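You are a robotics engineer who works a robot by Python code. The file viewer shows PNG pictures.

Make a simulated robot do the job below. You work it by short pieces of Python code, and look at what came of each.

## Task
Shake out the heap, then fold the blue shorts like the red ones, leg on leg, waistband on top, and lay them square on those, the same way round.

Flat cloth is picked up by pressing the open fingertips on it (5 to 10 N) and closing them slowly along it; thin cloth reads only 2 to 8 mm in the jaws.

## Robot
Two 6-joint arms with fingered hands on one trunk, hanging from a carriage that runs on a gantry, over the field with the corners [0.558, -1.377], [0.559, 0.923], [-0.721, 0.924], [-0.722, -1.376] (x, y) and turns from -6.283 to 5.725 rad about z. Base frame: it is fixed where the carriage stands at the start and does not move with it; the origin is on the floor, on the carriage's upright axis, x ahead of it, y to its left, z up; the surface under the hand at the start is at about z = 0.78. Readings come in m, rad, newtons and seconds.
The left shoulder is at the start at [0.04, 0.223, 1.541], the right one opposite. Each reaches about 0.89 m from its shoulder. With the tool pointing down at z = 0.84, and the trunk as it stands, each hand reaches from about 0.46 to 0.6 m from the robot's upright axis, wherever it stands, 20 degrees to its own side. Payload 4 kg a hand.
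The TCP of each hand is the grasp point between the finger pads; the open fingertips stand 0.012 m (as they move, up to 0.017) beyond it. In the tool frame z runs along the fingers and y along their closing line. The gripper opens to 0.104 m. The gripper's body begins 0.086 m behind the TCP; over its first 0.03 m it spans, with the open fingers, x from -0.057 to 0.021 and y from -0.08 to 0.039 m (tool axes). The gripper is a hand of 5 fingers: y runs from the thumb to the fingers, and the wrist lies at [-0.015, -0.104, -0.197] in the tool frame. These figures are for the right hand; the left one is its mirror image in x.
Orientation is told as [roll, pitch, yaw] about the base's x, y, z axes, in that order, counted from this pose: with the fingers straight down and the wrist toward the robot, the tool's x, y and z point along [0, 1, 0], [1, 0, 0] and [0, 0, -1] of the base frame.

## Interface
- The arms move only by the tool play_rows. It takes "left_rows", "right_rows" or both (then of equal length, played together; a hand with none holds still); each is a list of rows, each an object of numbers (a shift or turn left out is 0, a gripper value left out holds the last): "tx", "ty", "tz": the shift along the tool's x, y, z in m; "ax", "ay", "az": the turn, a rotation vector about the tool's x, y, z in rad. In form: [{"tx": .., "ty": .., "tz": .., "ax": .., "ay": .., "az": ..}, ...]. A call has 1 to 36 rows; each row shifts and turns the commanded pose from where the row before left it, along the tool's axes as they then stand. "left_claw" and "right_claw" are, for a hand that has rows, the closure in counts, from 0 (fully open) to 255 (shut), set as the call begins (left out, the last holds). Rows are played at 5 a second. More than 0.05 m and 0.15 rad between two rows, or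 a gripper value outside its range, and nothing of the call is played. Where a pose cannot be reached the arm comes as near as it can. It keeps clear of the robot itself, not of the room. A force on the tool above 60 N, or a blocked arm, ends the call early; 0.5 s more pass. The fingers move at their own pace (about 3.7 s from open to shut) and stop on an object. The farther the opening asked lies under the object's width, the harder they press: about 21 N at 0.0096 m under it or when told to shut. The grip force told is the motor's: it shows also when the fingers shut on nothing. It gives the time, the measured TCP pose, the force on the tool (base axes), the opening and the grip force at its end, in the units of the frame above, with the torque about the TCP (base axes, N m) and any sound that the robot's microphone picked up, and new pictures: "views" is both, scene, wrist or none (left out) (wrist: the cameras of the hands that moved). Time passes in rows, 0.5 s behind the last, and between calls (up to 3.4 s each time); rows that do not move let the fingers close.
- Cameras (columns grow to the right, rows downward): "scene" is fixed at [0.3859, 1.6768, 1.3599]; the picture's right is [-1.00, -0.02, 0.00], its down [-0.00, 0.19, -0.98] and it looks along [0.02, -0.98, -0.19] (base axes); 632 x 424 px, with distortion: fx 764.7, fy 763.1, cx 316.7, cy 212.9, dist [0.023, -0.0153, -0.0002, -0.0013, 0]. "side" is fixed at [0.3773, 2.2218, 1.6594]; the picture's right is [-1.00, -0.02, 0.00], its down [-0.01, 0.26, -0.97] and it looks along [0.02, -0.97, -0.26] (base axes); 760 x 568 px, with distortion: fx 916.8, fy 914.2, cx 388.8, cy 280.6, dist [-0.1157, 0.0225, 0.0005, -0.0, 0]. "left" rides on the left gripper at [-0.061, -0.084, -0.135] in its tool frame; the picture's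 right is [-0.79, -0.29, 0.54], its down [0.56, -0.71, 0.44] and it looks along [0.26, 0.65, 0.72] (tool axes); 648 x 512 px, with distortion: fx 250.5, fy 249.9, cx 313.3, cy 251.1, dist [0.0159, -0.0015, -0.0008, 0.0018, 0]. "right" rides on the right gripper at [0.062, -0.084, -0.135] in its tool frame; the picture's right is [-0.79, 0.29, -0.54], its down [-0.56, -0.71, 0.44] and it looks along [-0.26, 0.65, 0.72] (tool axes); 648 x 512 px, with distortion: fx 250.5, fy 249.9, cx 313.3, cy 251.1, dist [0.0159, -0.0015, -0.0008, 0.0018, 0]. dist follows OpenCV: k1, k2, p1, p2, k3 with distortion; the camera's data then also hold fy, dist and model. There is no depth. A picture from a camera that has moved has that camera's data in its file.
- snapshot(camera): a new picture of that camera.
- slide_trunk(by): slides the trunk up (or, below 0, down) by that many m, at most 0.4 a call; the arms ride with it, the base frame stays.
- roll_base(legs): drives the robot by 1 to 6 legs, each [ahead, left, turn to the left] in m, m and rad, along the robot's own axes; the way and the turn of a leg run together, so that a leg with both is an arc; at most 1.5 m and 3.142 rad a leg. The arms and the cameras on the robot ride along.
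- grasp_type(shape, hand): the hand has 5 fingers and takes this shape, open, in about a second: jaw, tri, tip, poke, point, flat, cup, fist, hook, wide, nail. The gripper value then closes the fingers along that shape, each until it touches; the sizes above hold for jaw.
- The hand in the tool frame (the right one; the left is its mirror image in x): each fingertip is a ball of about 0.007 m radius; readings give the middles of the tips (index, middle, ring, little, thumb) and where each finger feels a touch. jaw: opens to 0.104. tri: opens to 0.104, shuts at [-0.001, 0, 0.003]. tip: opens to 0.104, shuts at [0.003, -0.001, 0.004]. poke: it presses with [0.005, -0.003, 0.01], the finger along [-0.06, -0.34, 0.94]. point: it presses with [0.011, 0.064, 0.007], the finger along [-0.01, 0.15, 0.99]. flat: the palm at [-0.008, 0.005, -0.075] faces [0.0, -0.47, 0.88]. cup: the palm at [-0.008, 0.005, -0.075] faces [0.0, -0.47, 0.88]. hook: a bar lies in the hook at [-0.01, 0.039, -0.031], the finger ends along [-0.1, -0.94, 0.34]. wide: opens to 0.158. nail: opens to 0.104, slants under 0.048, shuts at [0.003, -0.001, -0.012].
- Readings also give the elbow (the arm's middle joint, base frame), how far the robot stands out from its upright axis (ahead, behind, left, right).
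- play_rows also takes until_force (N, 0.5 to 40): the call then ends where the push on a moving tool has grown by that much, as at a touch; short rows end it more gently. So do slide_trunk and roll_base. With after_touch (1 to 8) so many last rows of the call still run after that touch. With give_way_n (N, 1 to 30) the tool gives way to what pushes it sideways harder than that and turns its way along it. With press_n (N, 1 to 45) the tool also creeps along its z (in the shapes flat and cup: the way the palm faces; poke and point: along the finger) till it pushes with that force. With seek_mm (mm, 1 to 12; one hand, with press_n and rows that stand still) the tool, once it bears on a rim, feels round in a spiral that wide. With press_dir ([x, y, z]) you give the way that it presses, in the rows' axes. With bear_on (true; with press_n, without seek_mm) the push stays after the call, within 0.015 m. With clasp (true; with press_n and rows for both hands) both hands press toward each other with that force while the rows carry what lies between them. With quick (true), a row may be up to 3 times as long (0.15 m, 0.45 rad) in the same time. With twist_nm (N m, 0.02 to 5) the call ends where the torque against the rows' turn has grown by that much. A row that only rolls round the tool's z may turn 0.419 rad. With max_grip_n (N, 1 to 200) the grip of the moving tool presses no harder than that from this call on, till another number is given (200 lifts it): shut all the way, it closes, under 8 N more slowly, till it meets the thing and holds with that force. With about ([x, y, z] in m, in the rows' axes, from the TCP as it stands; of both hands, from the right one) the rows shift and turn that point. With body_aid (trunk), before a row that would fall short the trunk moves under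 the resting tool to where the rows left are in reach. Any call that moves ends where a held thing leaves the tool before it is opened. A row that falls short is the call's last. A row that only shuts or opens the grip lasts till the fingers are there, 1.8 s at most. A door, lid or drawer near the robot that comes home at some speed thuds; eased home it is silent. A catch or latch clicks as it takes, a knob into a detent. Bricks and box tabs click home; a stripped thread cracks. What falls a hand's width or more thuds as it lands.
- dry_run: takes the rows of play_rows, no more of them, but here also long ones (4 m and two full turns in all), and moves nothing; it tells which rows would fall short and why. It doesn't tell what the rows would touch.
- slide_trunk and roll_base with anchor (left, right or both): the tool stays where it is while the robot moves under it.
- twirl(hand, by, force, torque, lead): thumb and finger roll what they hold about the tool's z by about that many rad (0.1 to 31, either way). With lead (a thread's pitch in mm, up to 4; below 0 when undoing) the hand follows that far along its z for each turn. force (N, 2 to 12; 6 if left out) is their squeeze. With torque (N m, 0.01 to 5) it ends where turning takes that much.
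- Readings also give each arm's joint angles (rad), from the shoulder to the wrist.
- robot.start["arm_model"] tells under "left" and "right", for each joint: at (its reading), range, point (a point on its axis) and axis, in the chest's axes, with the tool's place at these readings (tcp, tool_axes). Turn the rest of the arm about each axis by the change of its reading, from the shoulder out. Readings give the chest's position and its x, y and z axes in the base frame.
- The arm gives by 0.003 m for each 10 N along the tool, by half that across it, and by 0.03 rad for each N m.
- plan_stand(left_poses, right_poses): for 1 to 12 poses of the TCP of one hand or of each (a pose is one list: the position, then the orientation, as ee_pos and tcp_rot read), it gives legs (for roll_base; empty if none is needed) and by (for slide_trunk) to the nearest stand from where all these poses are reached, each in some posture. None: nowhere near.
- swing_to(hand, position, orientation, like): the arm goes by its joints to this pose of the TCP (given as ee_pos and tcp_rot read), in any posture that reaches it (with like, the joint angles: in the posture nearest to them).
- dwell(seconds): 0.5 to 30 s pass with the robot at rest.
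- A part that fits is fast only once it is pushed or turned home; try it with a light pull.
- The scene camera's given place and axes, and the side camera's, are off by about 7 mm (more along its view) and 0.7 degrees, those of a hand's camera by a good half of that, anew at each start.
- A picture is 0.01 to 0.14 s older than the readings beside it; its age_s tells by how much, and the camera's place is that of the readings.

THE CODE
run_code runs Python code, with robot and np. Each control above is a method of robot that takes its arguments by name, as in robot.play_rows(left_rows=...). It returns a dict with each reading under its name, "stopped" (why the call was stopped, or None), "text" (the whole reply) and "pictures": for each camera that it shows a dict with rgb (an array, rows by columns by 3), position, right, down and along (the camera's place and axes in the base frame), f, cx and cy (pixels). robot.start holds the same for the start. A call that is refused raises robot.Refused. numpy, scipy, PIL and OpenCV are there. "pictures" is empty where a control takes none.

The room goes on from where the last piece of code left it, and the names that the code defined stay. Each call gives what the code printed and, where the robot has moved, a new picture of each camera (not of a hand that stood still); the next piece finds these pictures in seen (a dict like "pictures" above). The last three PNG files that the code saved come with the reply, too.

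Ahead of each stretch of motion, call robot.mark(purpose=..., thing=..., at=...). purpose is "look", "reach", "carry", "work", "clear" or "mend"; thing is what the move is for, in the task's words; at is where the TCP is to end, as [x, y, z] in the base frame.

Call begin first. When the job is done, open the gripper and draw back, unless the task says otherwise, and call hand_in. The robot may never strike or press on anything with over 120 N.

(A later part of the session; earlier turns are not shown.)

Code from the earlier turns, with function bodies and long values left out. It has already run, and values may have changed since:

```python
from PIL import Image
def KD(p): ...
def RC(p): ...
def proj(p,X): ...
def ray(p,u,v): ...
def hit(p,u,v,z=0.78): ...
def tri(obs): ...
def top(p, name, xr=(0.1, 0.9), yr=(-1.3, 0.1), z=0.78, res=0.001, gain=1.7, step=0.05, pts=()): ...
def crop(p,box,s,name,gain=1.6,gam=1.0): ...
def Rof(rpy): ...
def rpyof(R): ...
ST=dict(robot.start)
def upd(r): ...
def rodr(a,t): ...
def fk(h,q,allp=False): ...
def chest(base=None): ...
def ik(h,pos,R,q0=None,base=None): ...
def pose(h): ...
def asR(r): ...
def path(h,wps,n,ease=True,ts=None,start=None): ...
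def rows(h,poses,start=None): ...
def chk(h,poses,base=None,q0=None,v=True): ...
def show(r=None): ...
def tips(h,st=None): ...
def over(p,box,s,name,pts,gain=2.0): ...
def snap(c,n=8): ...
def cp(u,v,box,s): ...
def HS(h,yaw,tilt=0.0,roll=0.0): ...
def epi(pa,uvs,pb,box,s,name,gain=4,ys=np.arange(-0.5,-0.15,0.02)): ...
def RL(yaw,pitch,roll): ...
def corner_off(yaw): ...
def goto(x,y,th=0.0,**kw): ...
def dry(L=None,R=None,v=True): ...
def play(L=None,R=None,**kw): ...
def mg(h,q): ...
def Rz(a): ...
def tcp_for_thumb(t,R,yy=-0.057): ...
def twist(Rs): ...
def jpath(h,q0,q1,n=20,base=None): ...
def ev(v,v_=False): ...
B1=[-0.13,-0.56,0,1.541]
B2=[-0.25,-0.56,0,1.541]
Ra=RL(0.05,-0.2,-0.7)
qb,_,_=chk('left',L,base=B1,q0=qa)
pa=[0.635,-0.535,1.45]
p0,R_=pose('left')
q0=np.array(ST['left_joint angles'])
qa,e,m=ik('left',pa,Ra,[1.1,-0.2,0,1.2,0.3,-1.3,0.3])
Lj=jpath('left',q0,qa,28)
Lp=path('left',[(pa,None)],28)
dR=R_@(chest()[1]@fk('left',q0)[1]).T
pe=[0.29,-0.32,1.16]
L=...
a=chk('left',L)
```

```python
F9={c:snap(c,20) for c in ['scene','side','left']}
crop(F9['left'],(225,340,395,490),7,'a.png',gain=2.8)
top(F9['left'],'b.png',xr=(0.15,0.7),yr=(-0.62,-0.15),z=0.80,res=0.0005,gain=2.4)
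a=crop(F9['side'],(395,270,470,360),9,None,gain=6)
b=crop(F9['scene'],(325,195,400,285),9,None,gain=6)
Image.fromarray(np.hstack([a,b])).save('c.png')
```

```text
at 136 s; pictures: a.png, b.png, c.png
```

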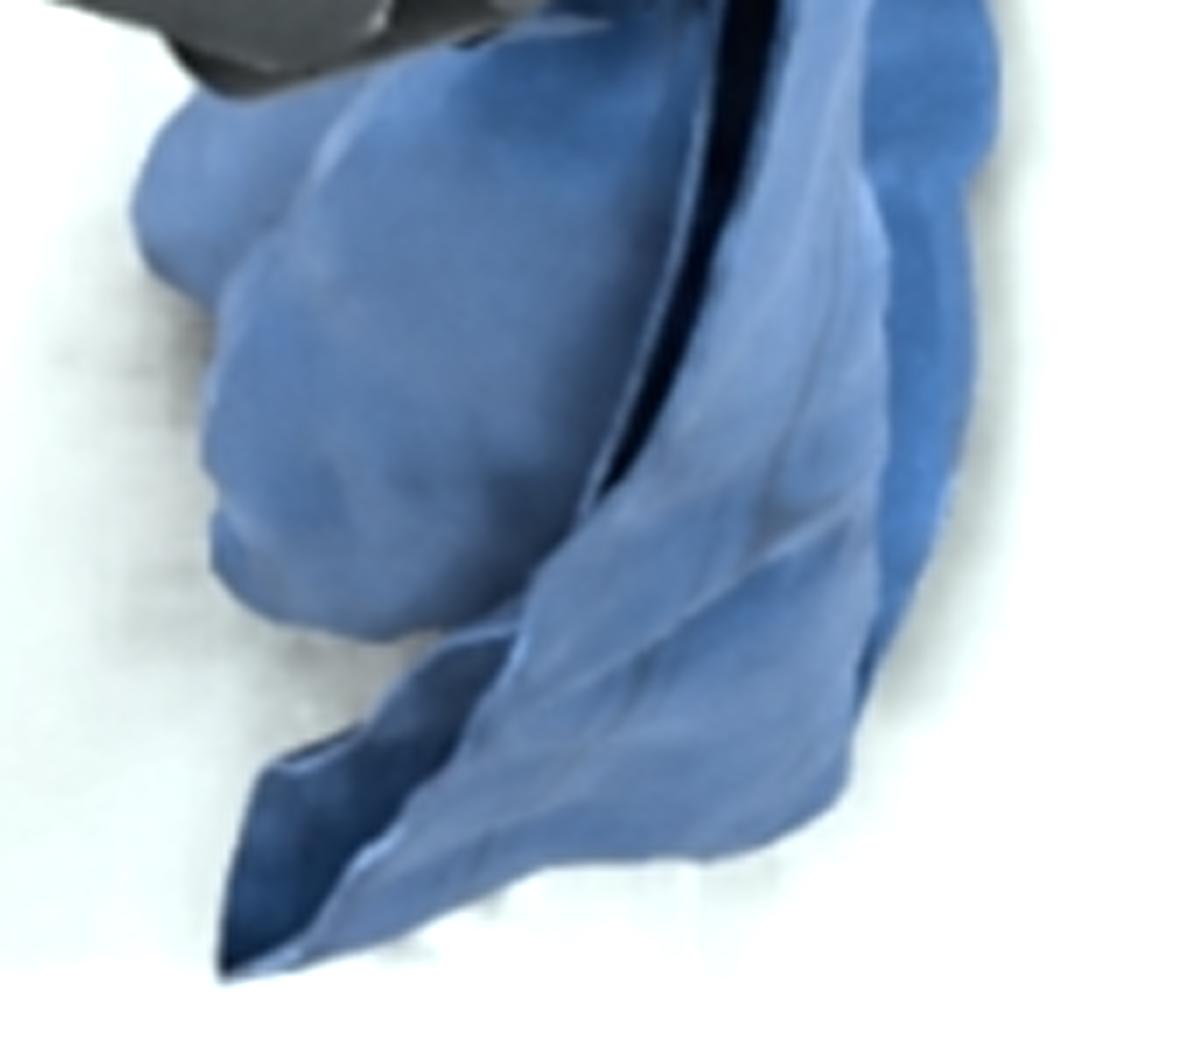

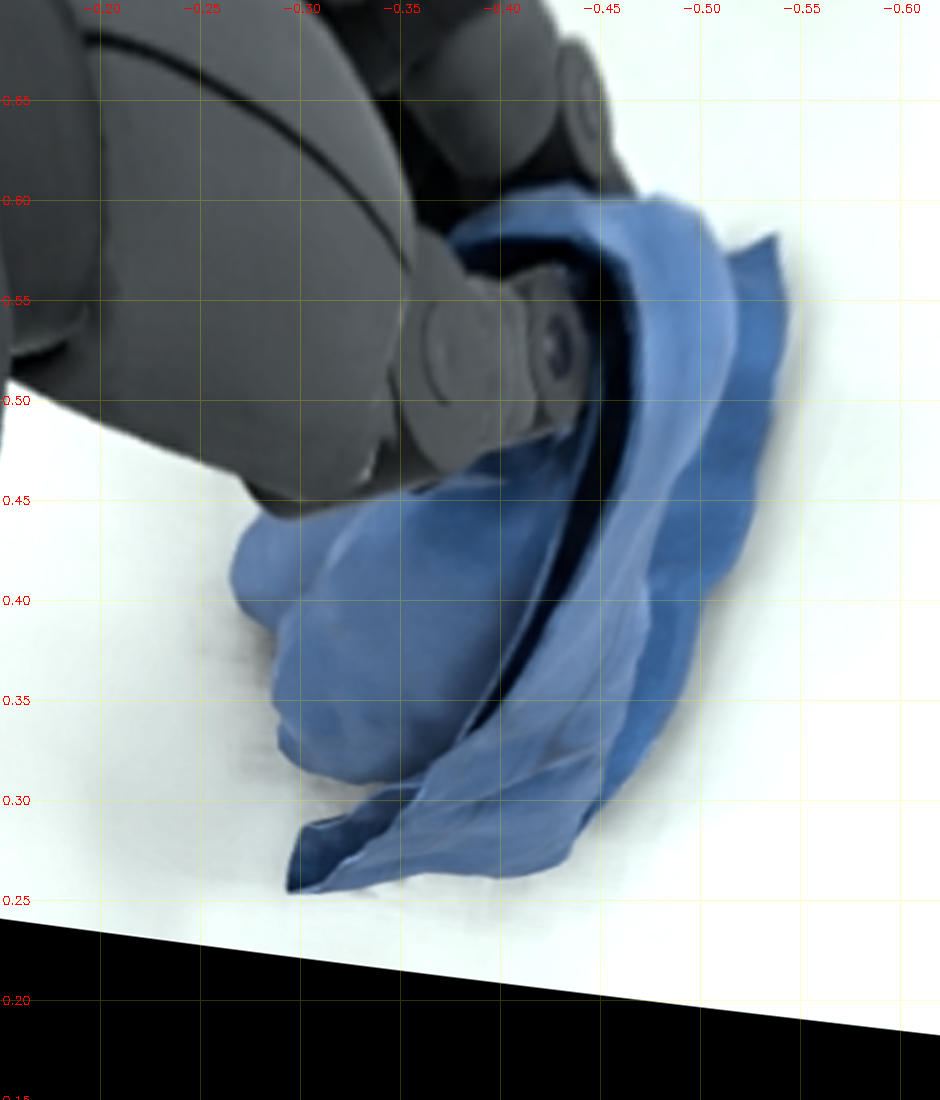

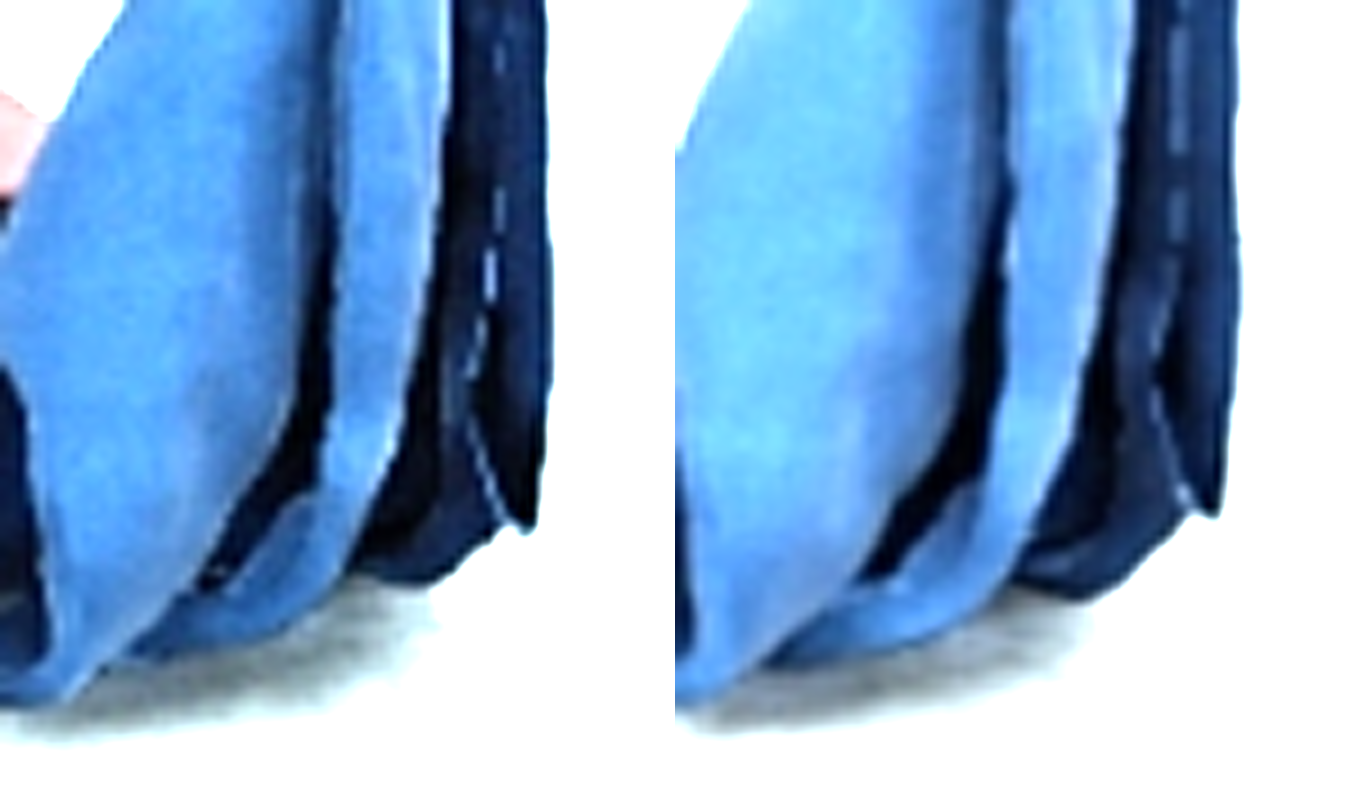

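```python
print(tri([(F9['left'],*cp(222,978,(225,340),7)),(F9['side'],*cp(530,530,(395,270),9))]))
pe=[0.205,-0.325,1.115]
L=path('left',[([0.245,-0.322,1.15],None),(pe,RL(0.05,-0.05,-0.75))],8)
a=chk('left',L)
if a[1]<0.002 and dry(L=L):
    robot.mark(purpose="work",thing="shake out the blue shorts",at=pe)
    r=play(L=L)
    F9={c:snap(c,10) for c in ['scene','side','left']}
    crop(F9['side'],(320,220,510,380),5,'a.png',gain=4)
    top(F9['left'],'b.png',xr=(0.1,0.65),yr=(-0.62,-0.15),z=0.79,res=0.0005,gain=2.4)
```

```text
(array([ 0.248, -0.293,  0.844]), [array([ 0. , -0.2]), array([0.1, 0.1])])
left maxerr 0.0000 minmargin 0.20 maxdq 0.05 qend [-0.6   0.58  0.    2.29  0.84 -0.67  0.52]
DRY ok
left [0.2055, -0.3254, 1.115] [-0.75, -0.035, 0.085] F [0.4, 0.3, -1.7] gap 0.0 grip 21.1
right [0.4718, -0.7552, 1.0902] [1.319, -0.005, -0.373] F [0.3, -0.2, 0.5] gap 0.1037 grip 0.0
t 138.2 base [-0.1298, -0.5588, 0.013] chest [-0.1292, -0.5584, 1.5409] stopped None
at 139 s; pictures: scene, left, side, a.png, b.png
```

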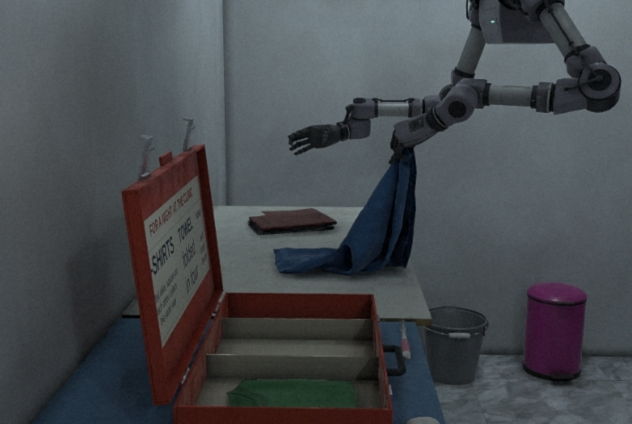

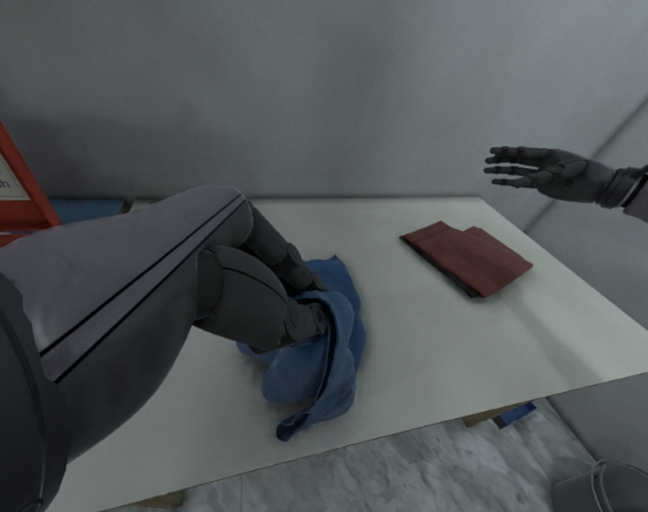

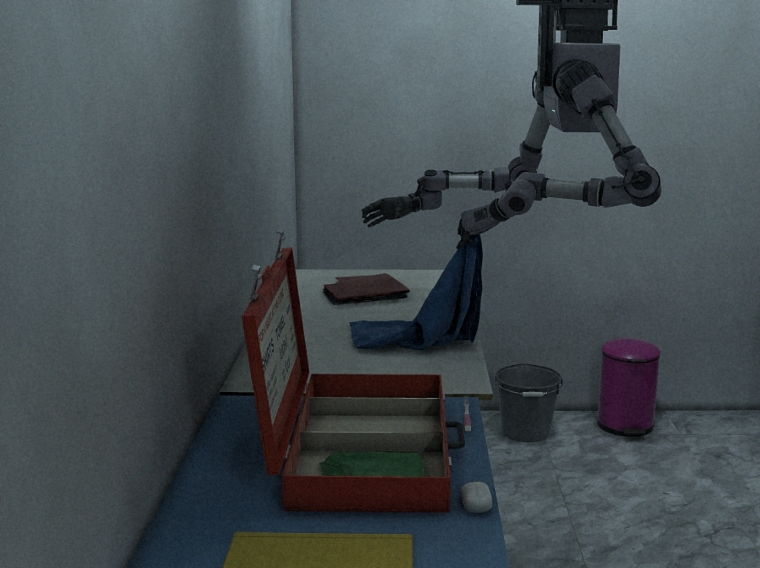

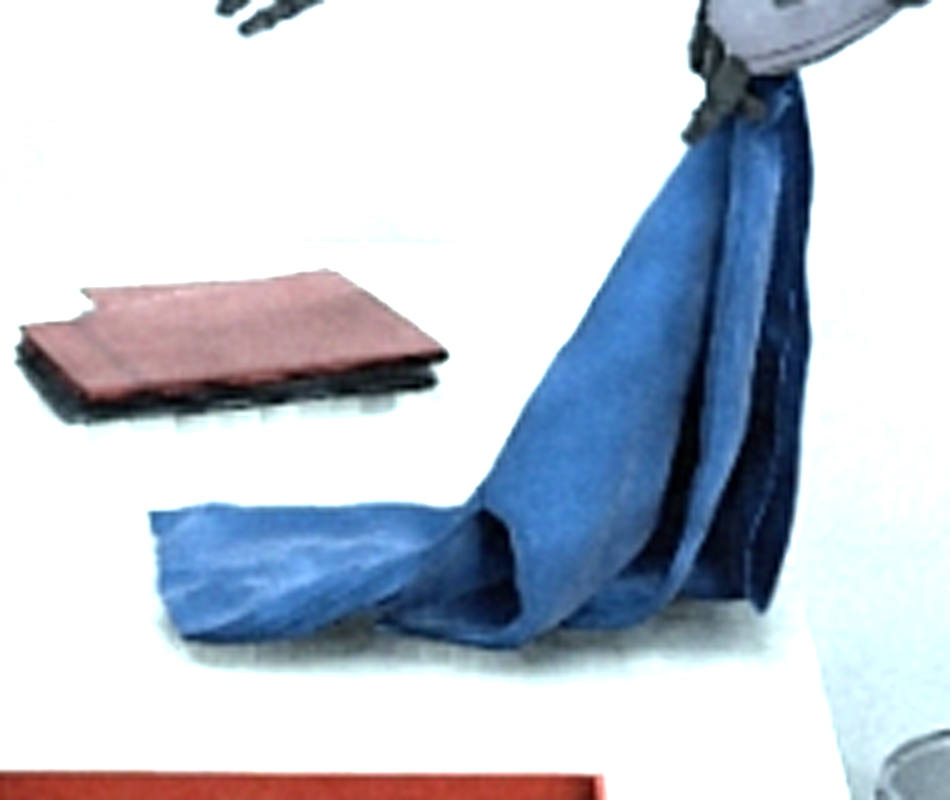

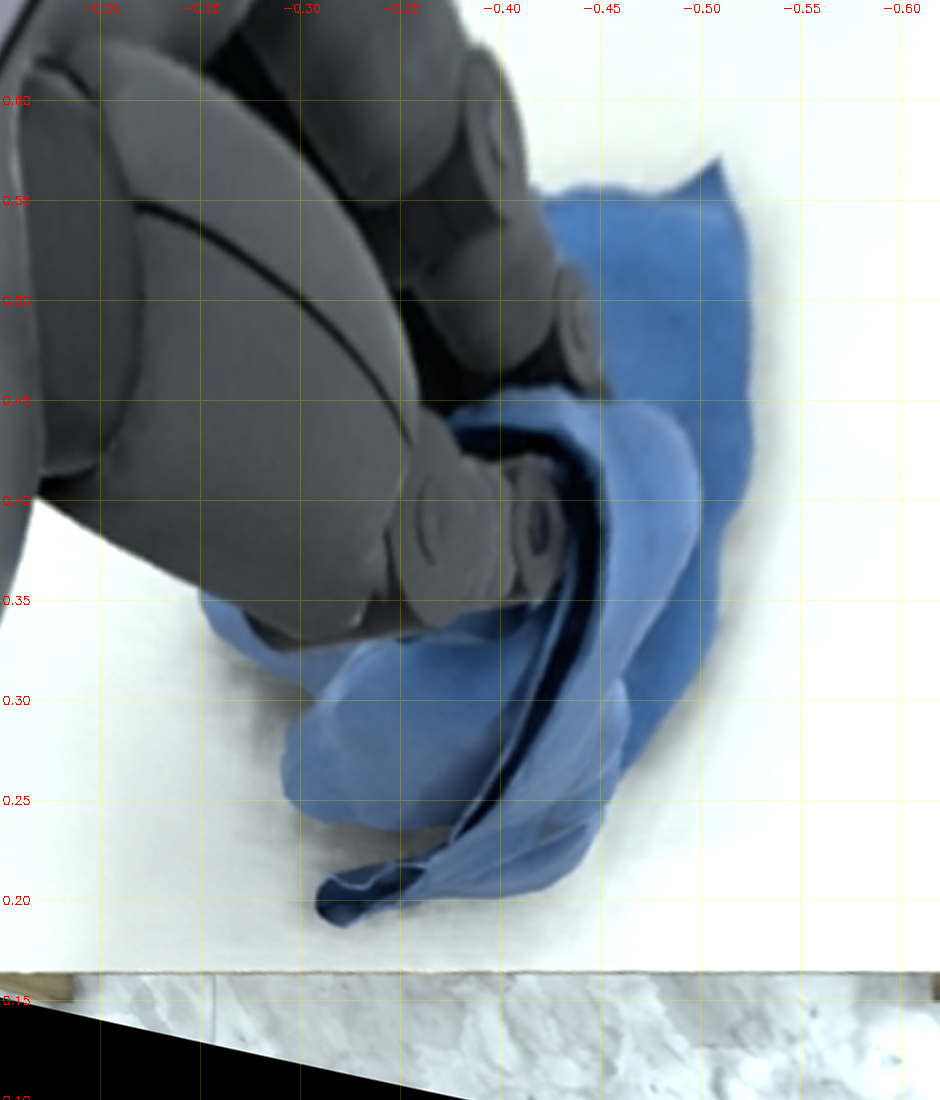

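```python
pe=[0.415,-0.13,0.93]
for Re in [RL(-0.3,-0.3,-0.3),RL(-0.4,-0.2,-0.2),RL(-0.2,-0.3,-0.45)]:
    L=path('left',[([0.255,-0.29,1.07],RL(0,-0.1,-0.7)),([0.345,-0.205,1.0],RL(-0.15,-0.2,-0.5)),(pe,Re)],16);chk('left',L)
L=path('left',[([0.255,-0.29,1.07],RL(0,-0.1,-0.7)),([0.345,-0.205,1.0],RL(-0.15,-0.2,-0.5)),(pe,RL(-0.3,-0.3,-0.3))],16)
a=chk('left',L)
if a[1]<0.002 and dry(L=L):
    robot.mark(purpose="work",thing="shake out the blue shorts",at=pe)
    r=play(L=L)
    F9={c:snap(c,10) for c in ['scene','side','left','right']}
    crop(F9['side'],(320,240,510,380),6,'a.png',gain=3.5)
    top(F9['side'],'b.png',xr=(0.1,0.65),yr=(-0.62,-0.05),z=0.79,res=0.0006,gain=3)
```

```text
left maxerr 0.0035 minmargin 0.26 maxdq 0.30 qend [ 0.58  0.48  0.    0.38  1.65 -0.87 -1.4 ]
left maxerr 0.0008 minmargin 0.26 maxdq 0.34 qend [ 0.63  0.46  0.    0.38  1.43 -0.89 -1.39]
left maxerr 0.0100 minmargin 0.26 maxdq 0.37 qend [ 0.56  0.49  0.    0.38  1.72 -0.87 -1.28]
left maxerr 0.0035 minmargin 0.26 maxdq 0.30 qend [ 0.58  0.48  0.    0.38  1.65 -0.87 -1.4 ]
at 139 s; pictures: none, as the robot has not moved
```

```python
pe=[0.405,-0.145,0.935]
L=path('left',[([0.255,-0.29,1.07],RL(0,-0.1,-0.7)),([0.34,-0.21,1.0],RL(-0.15,-0.15,-0.45)),(pe,RL(-0.35,-0.2,-0.2))],16)
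a=chk('left',L)
if a[1]<0.002 and dry(L=L):
    robot.mark(purpose="work",thing="shake out the blue shorts",at=pe)
    r=play(L=L)
    F9={c:snap(c,10) for c in ['scene','side','left','right']}
    crop(F9['side'],(320,240,510,380),6,'a.png',gain=3.5)
    top(F9['side'],'b.png',xr=(0.1,0.65),yr=(-0.62,-0.05),z=0.79,res=0.0006,gain=3)
```

```text
left maxerr 0.0000 minmargin 0.26 maxdq 0.14 qend [ 0.35  0.45  0.    0.87  1.3  -0.83 -1.02]
DRY ok
left [0.4046, -0.144, 0.9351] [-0.204, -0.195, -0.309] F [-0.2, -0.2, -0.9] gap 0.0 grip 21.5
right [0.4717, -0.7552, 1.0901] [1.319, -0.005, -0.373] F [0.4, -0.1, 0.5] gap 0.1037 grip 0.0
t 143.0 base [-0.1298, -0.5588, 0.013] chest [-0.1292, -0.5584, 1.5409] stopped None
at 143 s; pictures: scene, left, side, a.png, b.png
```

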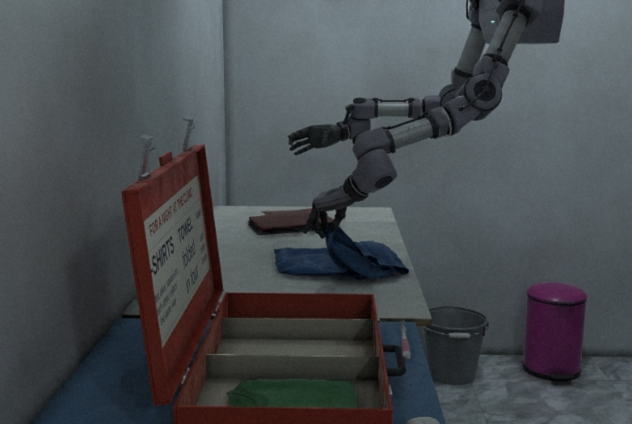

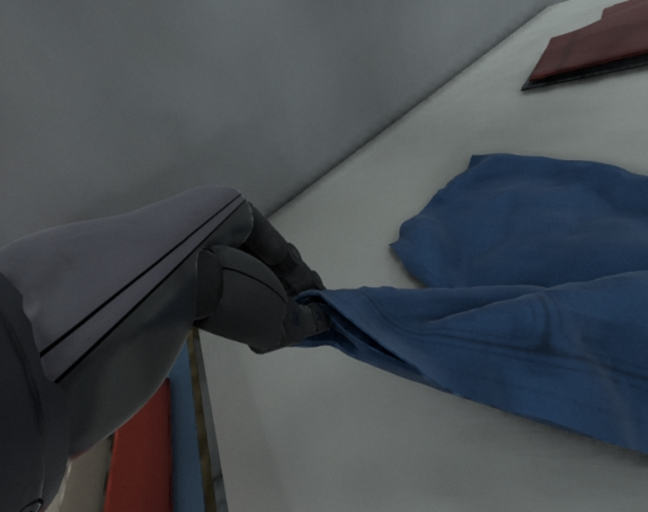

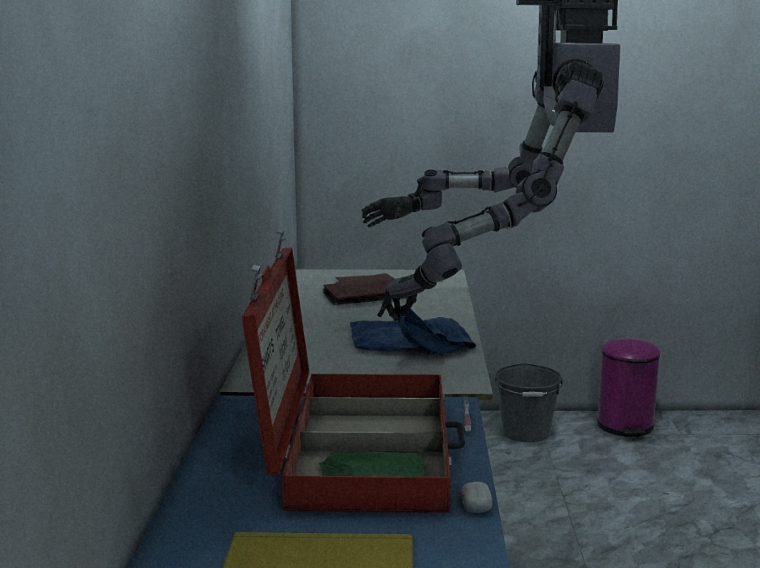

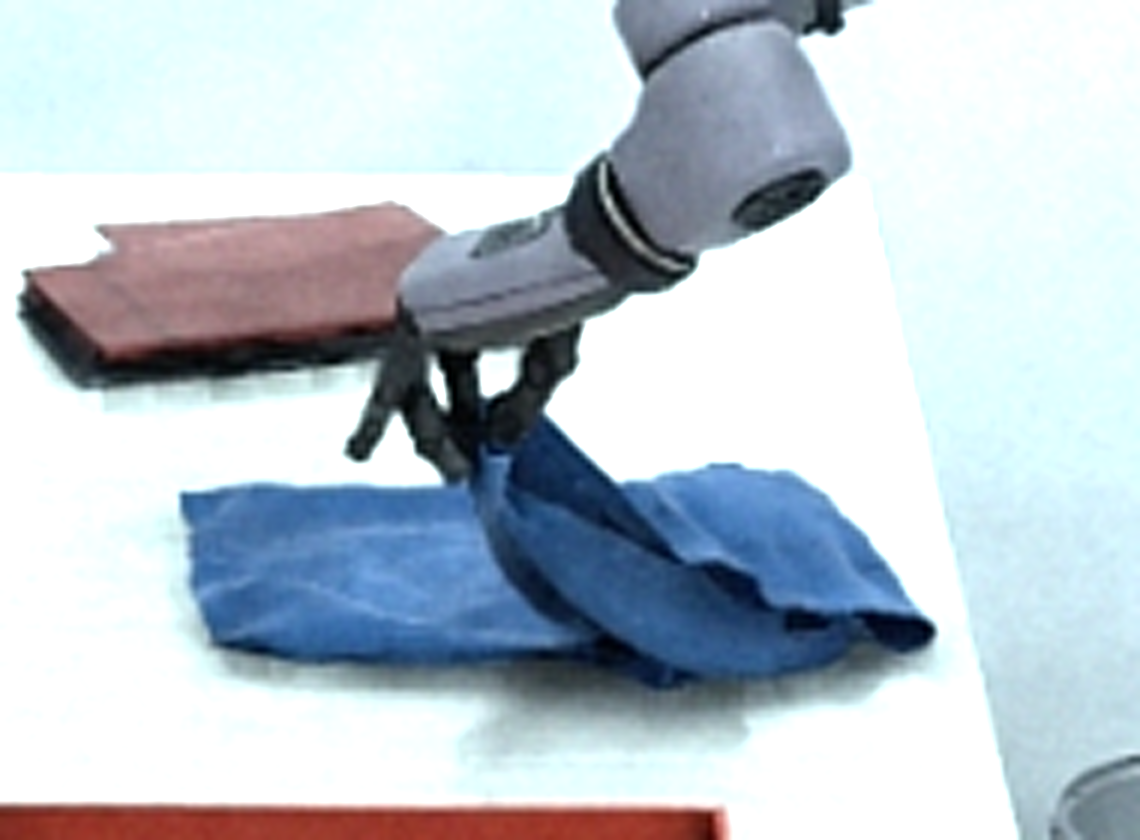

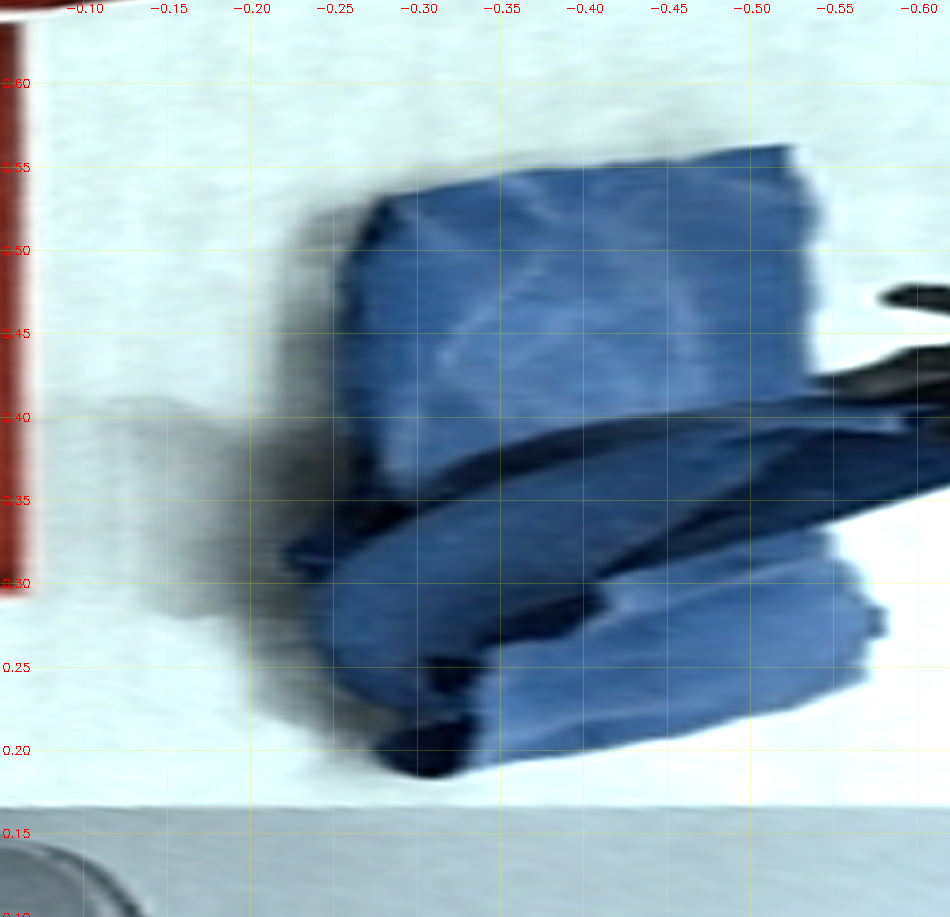

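```python
pl0,Rl0=pose('left')
for th in [-0.3,-0.5,-0.7]:
  for rel in [(0.40,-0.13),(0.43,-0.15),(0.43,-0.12)]:
    b=np.array([0.205,-0.31,0])-Rz(th)@[rel[0],rel[1],0];B=[b[0],b[1],th,1.541]
    out=[]
    for yl in [-1.0,-1.3]:
        q,e,m=ik('left',pl0,RL(yl,-0.15,-0.2),[0.1,-0.1,0,1.4,0.6,-0.9,-0.6],base=B);out.append(round(mg('left',q)-10*e,2))
    for yr in [-0.1,0.2]:
        q,e,m=ik('right',[0.205,-0.31,0.79],[0,0,yr],[0.1,-0.1,0,1.0,0.5,-0.6,-0.8],base=B);out.append(round(mg('right',q)-10*e,2))
    print(th,rel,b[:2],out)
for yl in [-1.0,-1.3]:
    print(ik('left',pl0,RL(yl,-0.15,-0.2)),ik('left',pl0,RL(yl,0,0)))
```

```text
-0.3 (0.4, -0.13) [-0.139 -0.068] [np.float64(0.14), np.float64(0.24), np.float64(-0.02), np.float64(0.03)]
-0.3 (0.43, -0.15) [-0.161 -0.04 ] [np.float64(0.16), np.float64(0.1), np.float64(0.02), np.float64(0.09)]
-0.3 (0.43, -0.12) [-0.17  -0.068] [np.float64(0.21), np.float64(0.11), np.float64(-0.02), np.float64(0.04)]
-0.5 (0.4, -0.13) [-0.084 -0.004] [np.float64(0.06), np.float64(0.16), np.float64(0.01), np.float64(0.07)]
-0.5 (0.43, -0.15) [-0.1    0.028] [np.float64(0.06), np.float64(0.16), np.float64(0.06), np.float64(0.14)]
-0.5 (0.43, -0.12) [-0.115  0.001] [np.float64(0.12), np.float64(0.22), np.float64(0.01), np.float64(0.09)]
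-0.7 (0.4, -0.13) [-0.017  0.047] [np.float64(0.02), np.float64(0.11), np.float64(0.05), np.float64(0.11)]
-0.7 (0.43, -0.15) [-0.027  0.082] [np.float64(-0.02), np.float64(0.07), np.float64(0.11), np.float64(0.19)]
-0.7 (0.43, -0.12) [-0.047  0.059] [np.float64(0.05), np.float64(0.14), np.float64(0.06), np.float64(0.14)]
(array([ 0.722,  0.431,  0.   ,  0.367,  1.174, -1.267, -1.655]), np.float64(0.04078480214388063), np.float64(0.33201506814350723)) (array([ 0.742,  0.384,  0.   ,  0.351,  1.018, -1.129, -1.712]), np.float64(0.006263692554557947), np.float64(0.31587518508343737))
(array([ 0.763,  0.404,  0.   ,  0.359,  1.045, -1.414, -1.824]), np.float64(0.06461752156567413), np.float64(0.32395256922850457)) (array([ 0.769,  0.373,  0.   ,  0.346,  0.946, -1.272, -1.92 ]), np.float64(0.02658918697524056), np.float64(0.31122093253174554))
at 143 s; pictures: none, as the robot has not moved
```

```python
res=[]
for zc in [1.541]:
 for th in [-0.1,-0.3,-0.5]:
  for rx in [0.38,0.43,0.47]:
   for ry in [-0.08,-0.11,-0.14]:
    b=np.array([0.205,-0.31,0])-Rz(th)@[rx,ry,0];B=[b[0],b[1],th,zc]
    q,e,m=ik('left',pl0,Rl0,[0.3,-0.1,0,1.0,0.2,-0.6,-0.2],base=B);ml=mg('left',q)-10*e
    mr=[]
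    for yr in [0.1,0.4]:
        q2,e,m=ik('right',[0.205,-0.31,0.79],RL(yr,0,0.1),[0.1,-0.1,0,1.0,0.5,-0.6,-0.8],base=B);mr.append(round(float(mg('right',q2)-10*e),2))
    res.append((round(float(min(ml,mr[1])),2),th,rx,ry,b[:2],round(float(ml),2),mr,q))
res.sort(key=lambda a:-a[0])
for a in res[:6]: print(a)
```

```text
(0.08, -0.1, 0.47, -0.11, array([-0.252, -0.154]), 0.08, [0.06, 0.12], array([ 0.667, -0.189,  0.   ,  0.439,  0.425, -0.322, -0.454]))
(0.07, -0.1, 0.43, -0.11, array([-0.212, -0.158]), 0.07, [-0.01, 0.07], array([ 0.417, -0.215,  0.   ,  0.846,  0.26 , -0.479, -0.336]))
(0.05, -0.1, 0.47, -0.08, array([-0.255, -0.183]), 0.14, [-0.01, 0.05], array([ 0.629, -0.141,  0.   ,  0.53 ,  0.486, -0.39 , -0.501]))
(0.04, -0.3, 0.43, -0.08, array([-0.182, -0.106]), 0.04, [-0.0, 0.08], array([ 0.207, -0.18 ,  0.   ,  1.124,  0.052, -0.491, -0.036]))
(0.03, -0.1, 0.43, -0.14, array([-0.209, -0.128]), 0.03, [0.04, 0.12], array([ 0.437, -0.265,  0.   ,  0.782,  0.171, -0.427, -0.274]))
(0.02, -0.1, 0.43, -0.08, array([-0.215, -0.187]), 0.12, [-0.05, 0.02], array([ 0.404, -0.163,  0.   ,  0.892,  0.343, -0.52 , -0.387]))
at 143 s; pictures: none, as the robot has not moved
```

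```python
B=[-0.222,-0.158,-0.1,1.541]
q=np.array(ST['left_joint angles']);c0=ST['chest position']
for s in np.linspace(0,1,9):
    q,e,m=ik('left',pl0,Rl0,q,base=[c0[0]+(B[0]-c0[0])*s,c0[1]+(B[1]-c0[1])*s,B[2]*s]);print(q,'%.3f %.2f'%(e,mg('left',q)))
robot.mark(purpose="reach",thing="other end of the waistband of the blue shorts",at=[0.205,-0.31,0.79])
r=goto(B[0],B[1],B[2],anchor='left')
print(r['text'][-600:])
```

```text
[ 0.338  0.461  0.     0.881  1.314 -0.825 -1.016] 0.000 0.35
[ 0.278  0.386  0.     1.023  1.163 -0.784 -0.861] 0.000 0.43
[ 0.253  0.3    0.     1.102  1.011 -0.758 -0.745] 0.000 0.48
[ 0.25   0.209  0.     1.137  0.868 -0.736 -0.658] 0.000 0.44
[ 0.262  0.116  0.     1.138  0.734 -0.711 -0.59 ] 0.000 0.35
[ 0.288  0.025  0.     1.106  0.61  -0.676 -0.534] 0.000 0.27
[ 0.327 -0.06   0.     1.04   0.496 -0.625 -0.481] 0.000 0.20
[ 0.383 -0.138  0.     0.936  0.388 -0.554 -0.423] 0.000 0.14
[ 0.463 -0.207  0.     0.777  0.283 -0.455 -0.347] 0.000 0.09
left [0.4053, -0.1525, 0.9348] [-0.206, -0.194, -0.314] F [0.1, 0.3, -0.6] gap 0.0 grip 21.3
right [0.383, -0.4588, 1.09] [1.32, -0.005, -0.477] F [0.3, -0.1, 0.3] gap 0.1037 grip 0.0
t 150.9 base [-0.1971, -0.2008, -0.089] chest [-0.1946, -0.2017, 1.5409] stopped None
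05]
right_finger_gap: 0.1037
right_grip_force: 0.0
right_shape: jaw
right_fingertips: [[0.0115, 0.0591, 0.0038], [-0.0102, 0.0594, 0.0037], [-0.03, 0.0586, 0.001], [-0.0542, 0.0555, -0.0188], [0.0, -0.0591, 0.0018]]
right_joint angles: [0.157, 0.237, 0.0, 1.4, 1.459, -0.592, 0.127]
right_elbow: [-0.101, -0.516, 1.215]
trunk travel left (down, up): [-0.714, 0.086]
robot x, y, heading: [-0.1971, -0.2008, -0.089]
stands out: [0.67, 0.09, 0.29, 0.4]
chest position: [-0.1946, -0.2017, 1.5409]
chest axes: [[0.9957, -0.0925, -0.0001], [0.0925, 0.9957, 0.0003], [0.0001, -0.0003, 1.0]]
cut short: leg 1
at 151 s; pictures: scene, right, left, side
```

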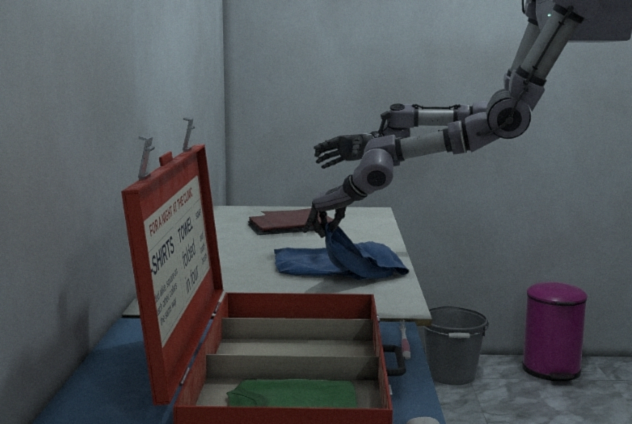

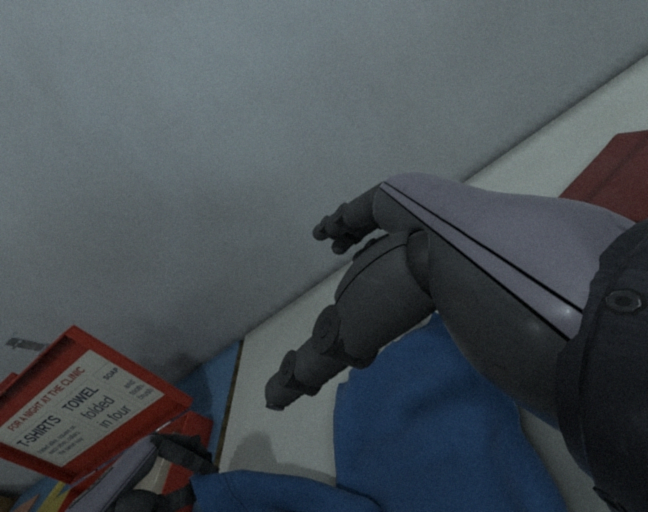

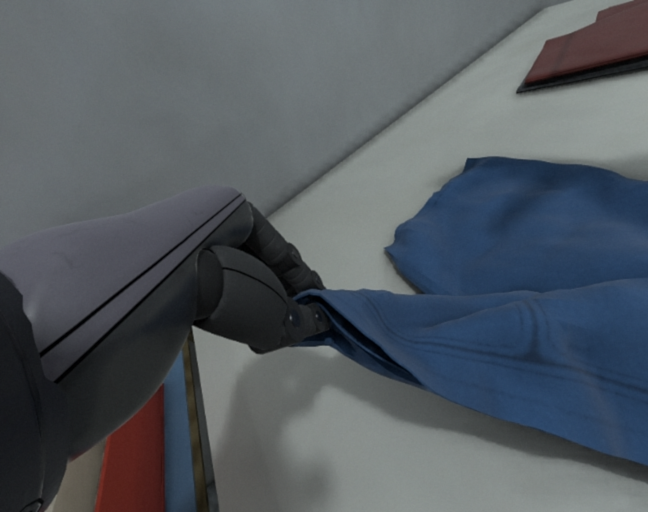

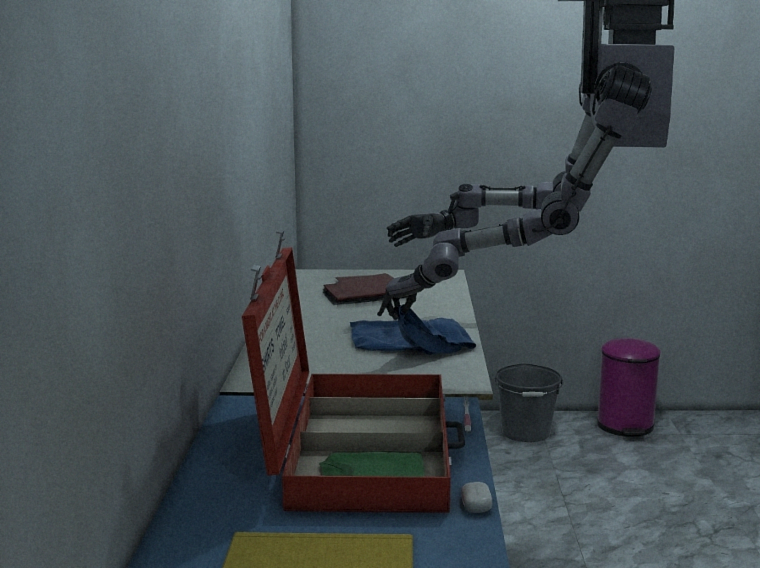

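```python
print(ST['left_joint angles'],[l for l in r['text'].split('\n') if not l.startswith(('left_','right_'))])
pr=[0.175,-0.445,0.90]
L=path('left',[([0.395,-0.135,0.93],RL(-0.9,-0.12,-0.15))],18)
Rr=path('right',[([0.26,-0.47,0.99],[0.65,0,0.0]),(pr,RL(0.25,0,0.05))],18)
a=chk('left',L);b=chk('right',Rr)
if a[1]<0.002 and b[1]<0.002 and dry(L,Rr):
    r=play(L,Rr)
    F={c:snap(c,12) for c in ['side','right']}
    crop(F['right'],(0,60,420,512),2.4,'a.png',gain=3)
    top(F['right'],'b.png',xr=(0.12,0.45),yr=(-0.5,-0.15),z=0.79,res=0.0003,gain=2.6,step=0.025)
```

```text
[0.33, -0.168, 0.0, 1.004, 0.337, -0.567, -0.394] ['time_s: 150.9', 'trunk travel left (down, up): [-0.714, 0.086]', 'robot x, y, heading: [-0.1971, -0.2008, -0.089]', 'stands out: [0.67, 0.09, 0.29, 0.4]', 'chest position: [-0.1946, -0.2017, 1.5409]', 'chest axes: [[0.9957, -0.0925, -0.0001], [0.0925, 0.9957, 0.0003], [0.0001, -0.0003, 1.0]]', 'cut short: leg 1']
left maxerr 0.0000 minmargin 0.24 maxdq 0.05 qend [ 0.55 -0.04  0.    0.75  0.74 -0.93 -1.07]
right maxerr 0.0000 minmargin 0.36 maxdq 0.10 qend [-0.19 -0.04  0.    1.6   0.29 -0.83 -0.48]
DRY ok
left [0.3949, -0.1356, 0.9294] [-0.152, -0.122, -0.88] F [-0.7, -0.3, -0.9] gap 0.0 grip 21.4
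right [0.1743, -0.4452, 0.9004] [0.052, 0.0, 0.25] F [0.3, 0.0, -0.2] gap 0.1037 grip 0.1
t 155.4 base [-0.1971, -0.2009, -0.089] chest [-0.1946, -0.202, 1.5409] stopped None
at 156 s; pictures: scene, right, left, side, a.png, b.png
```

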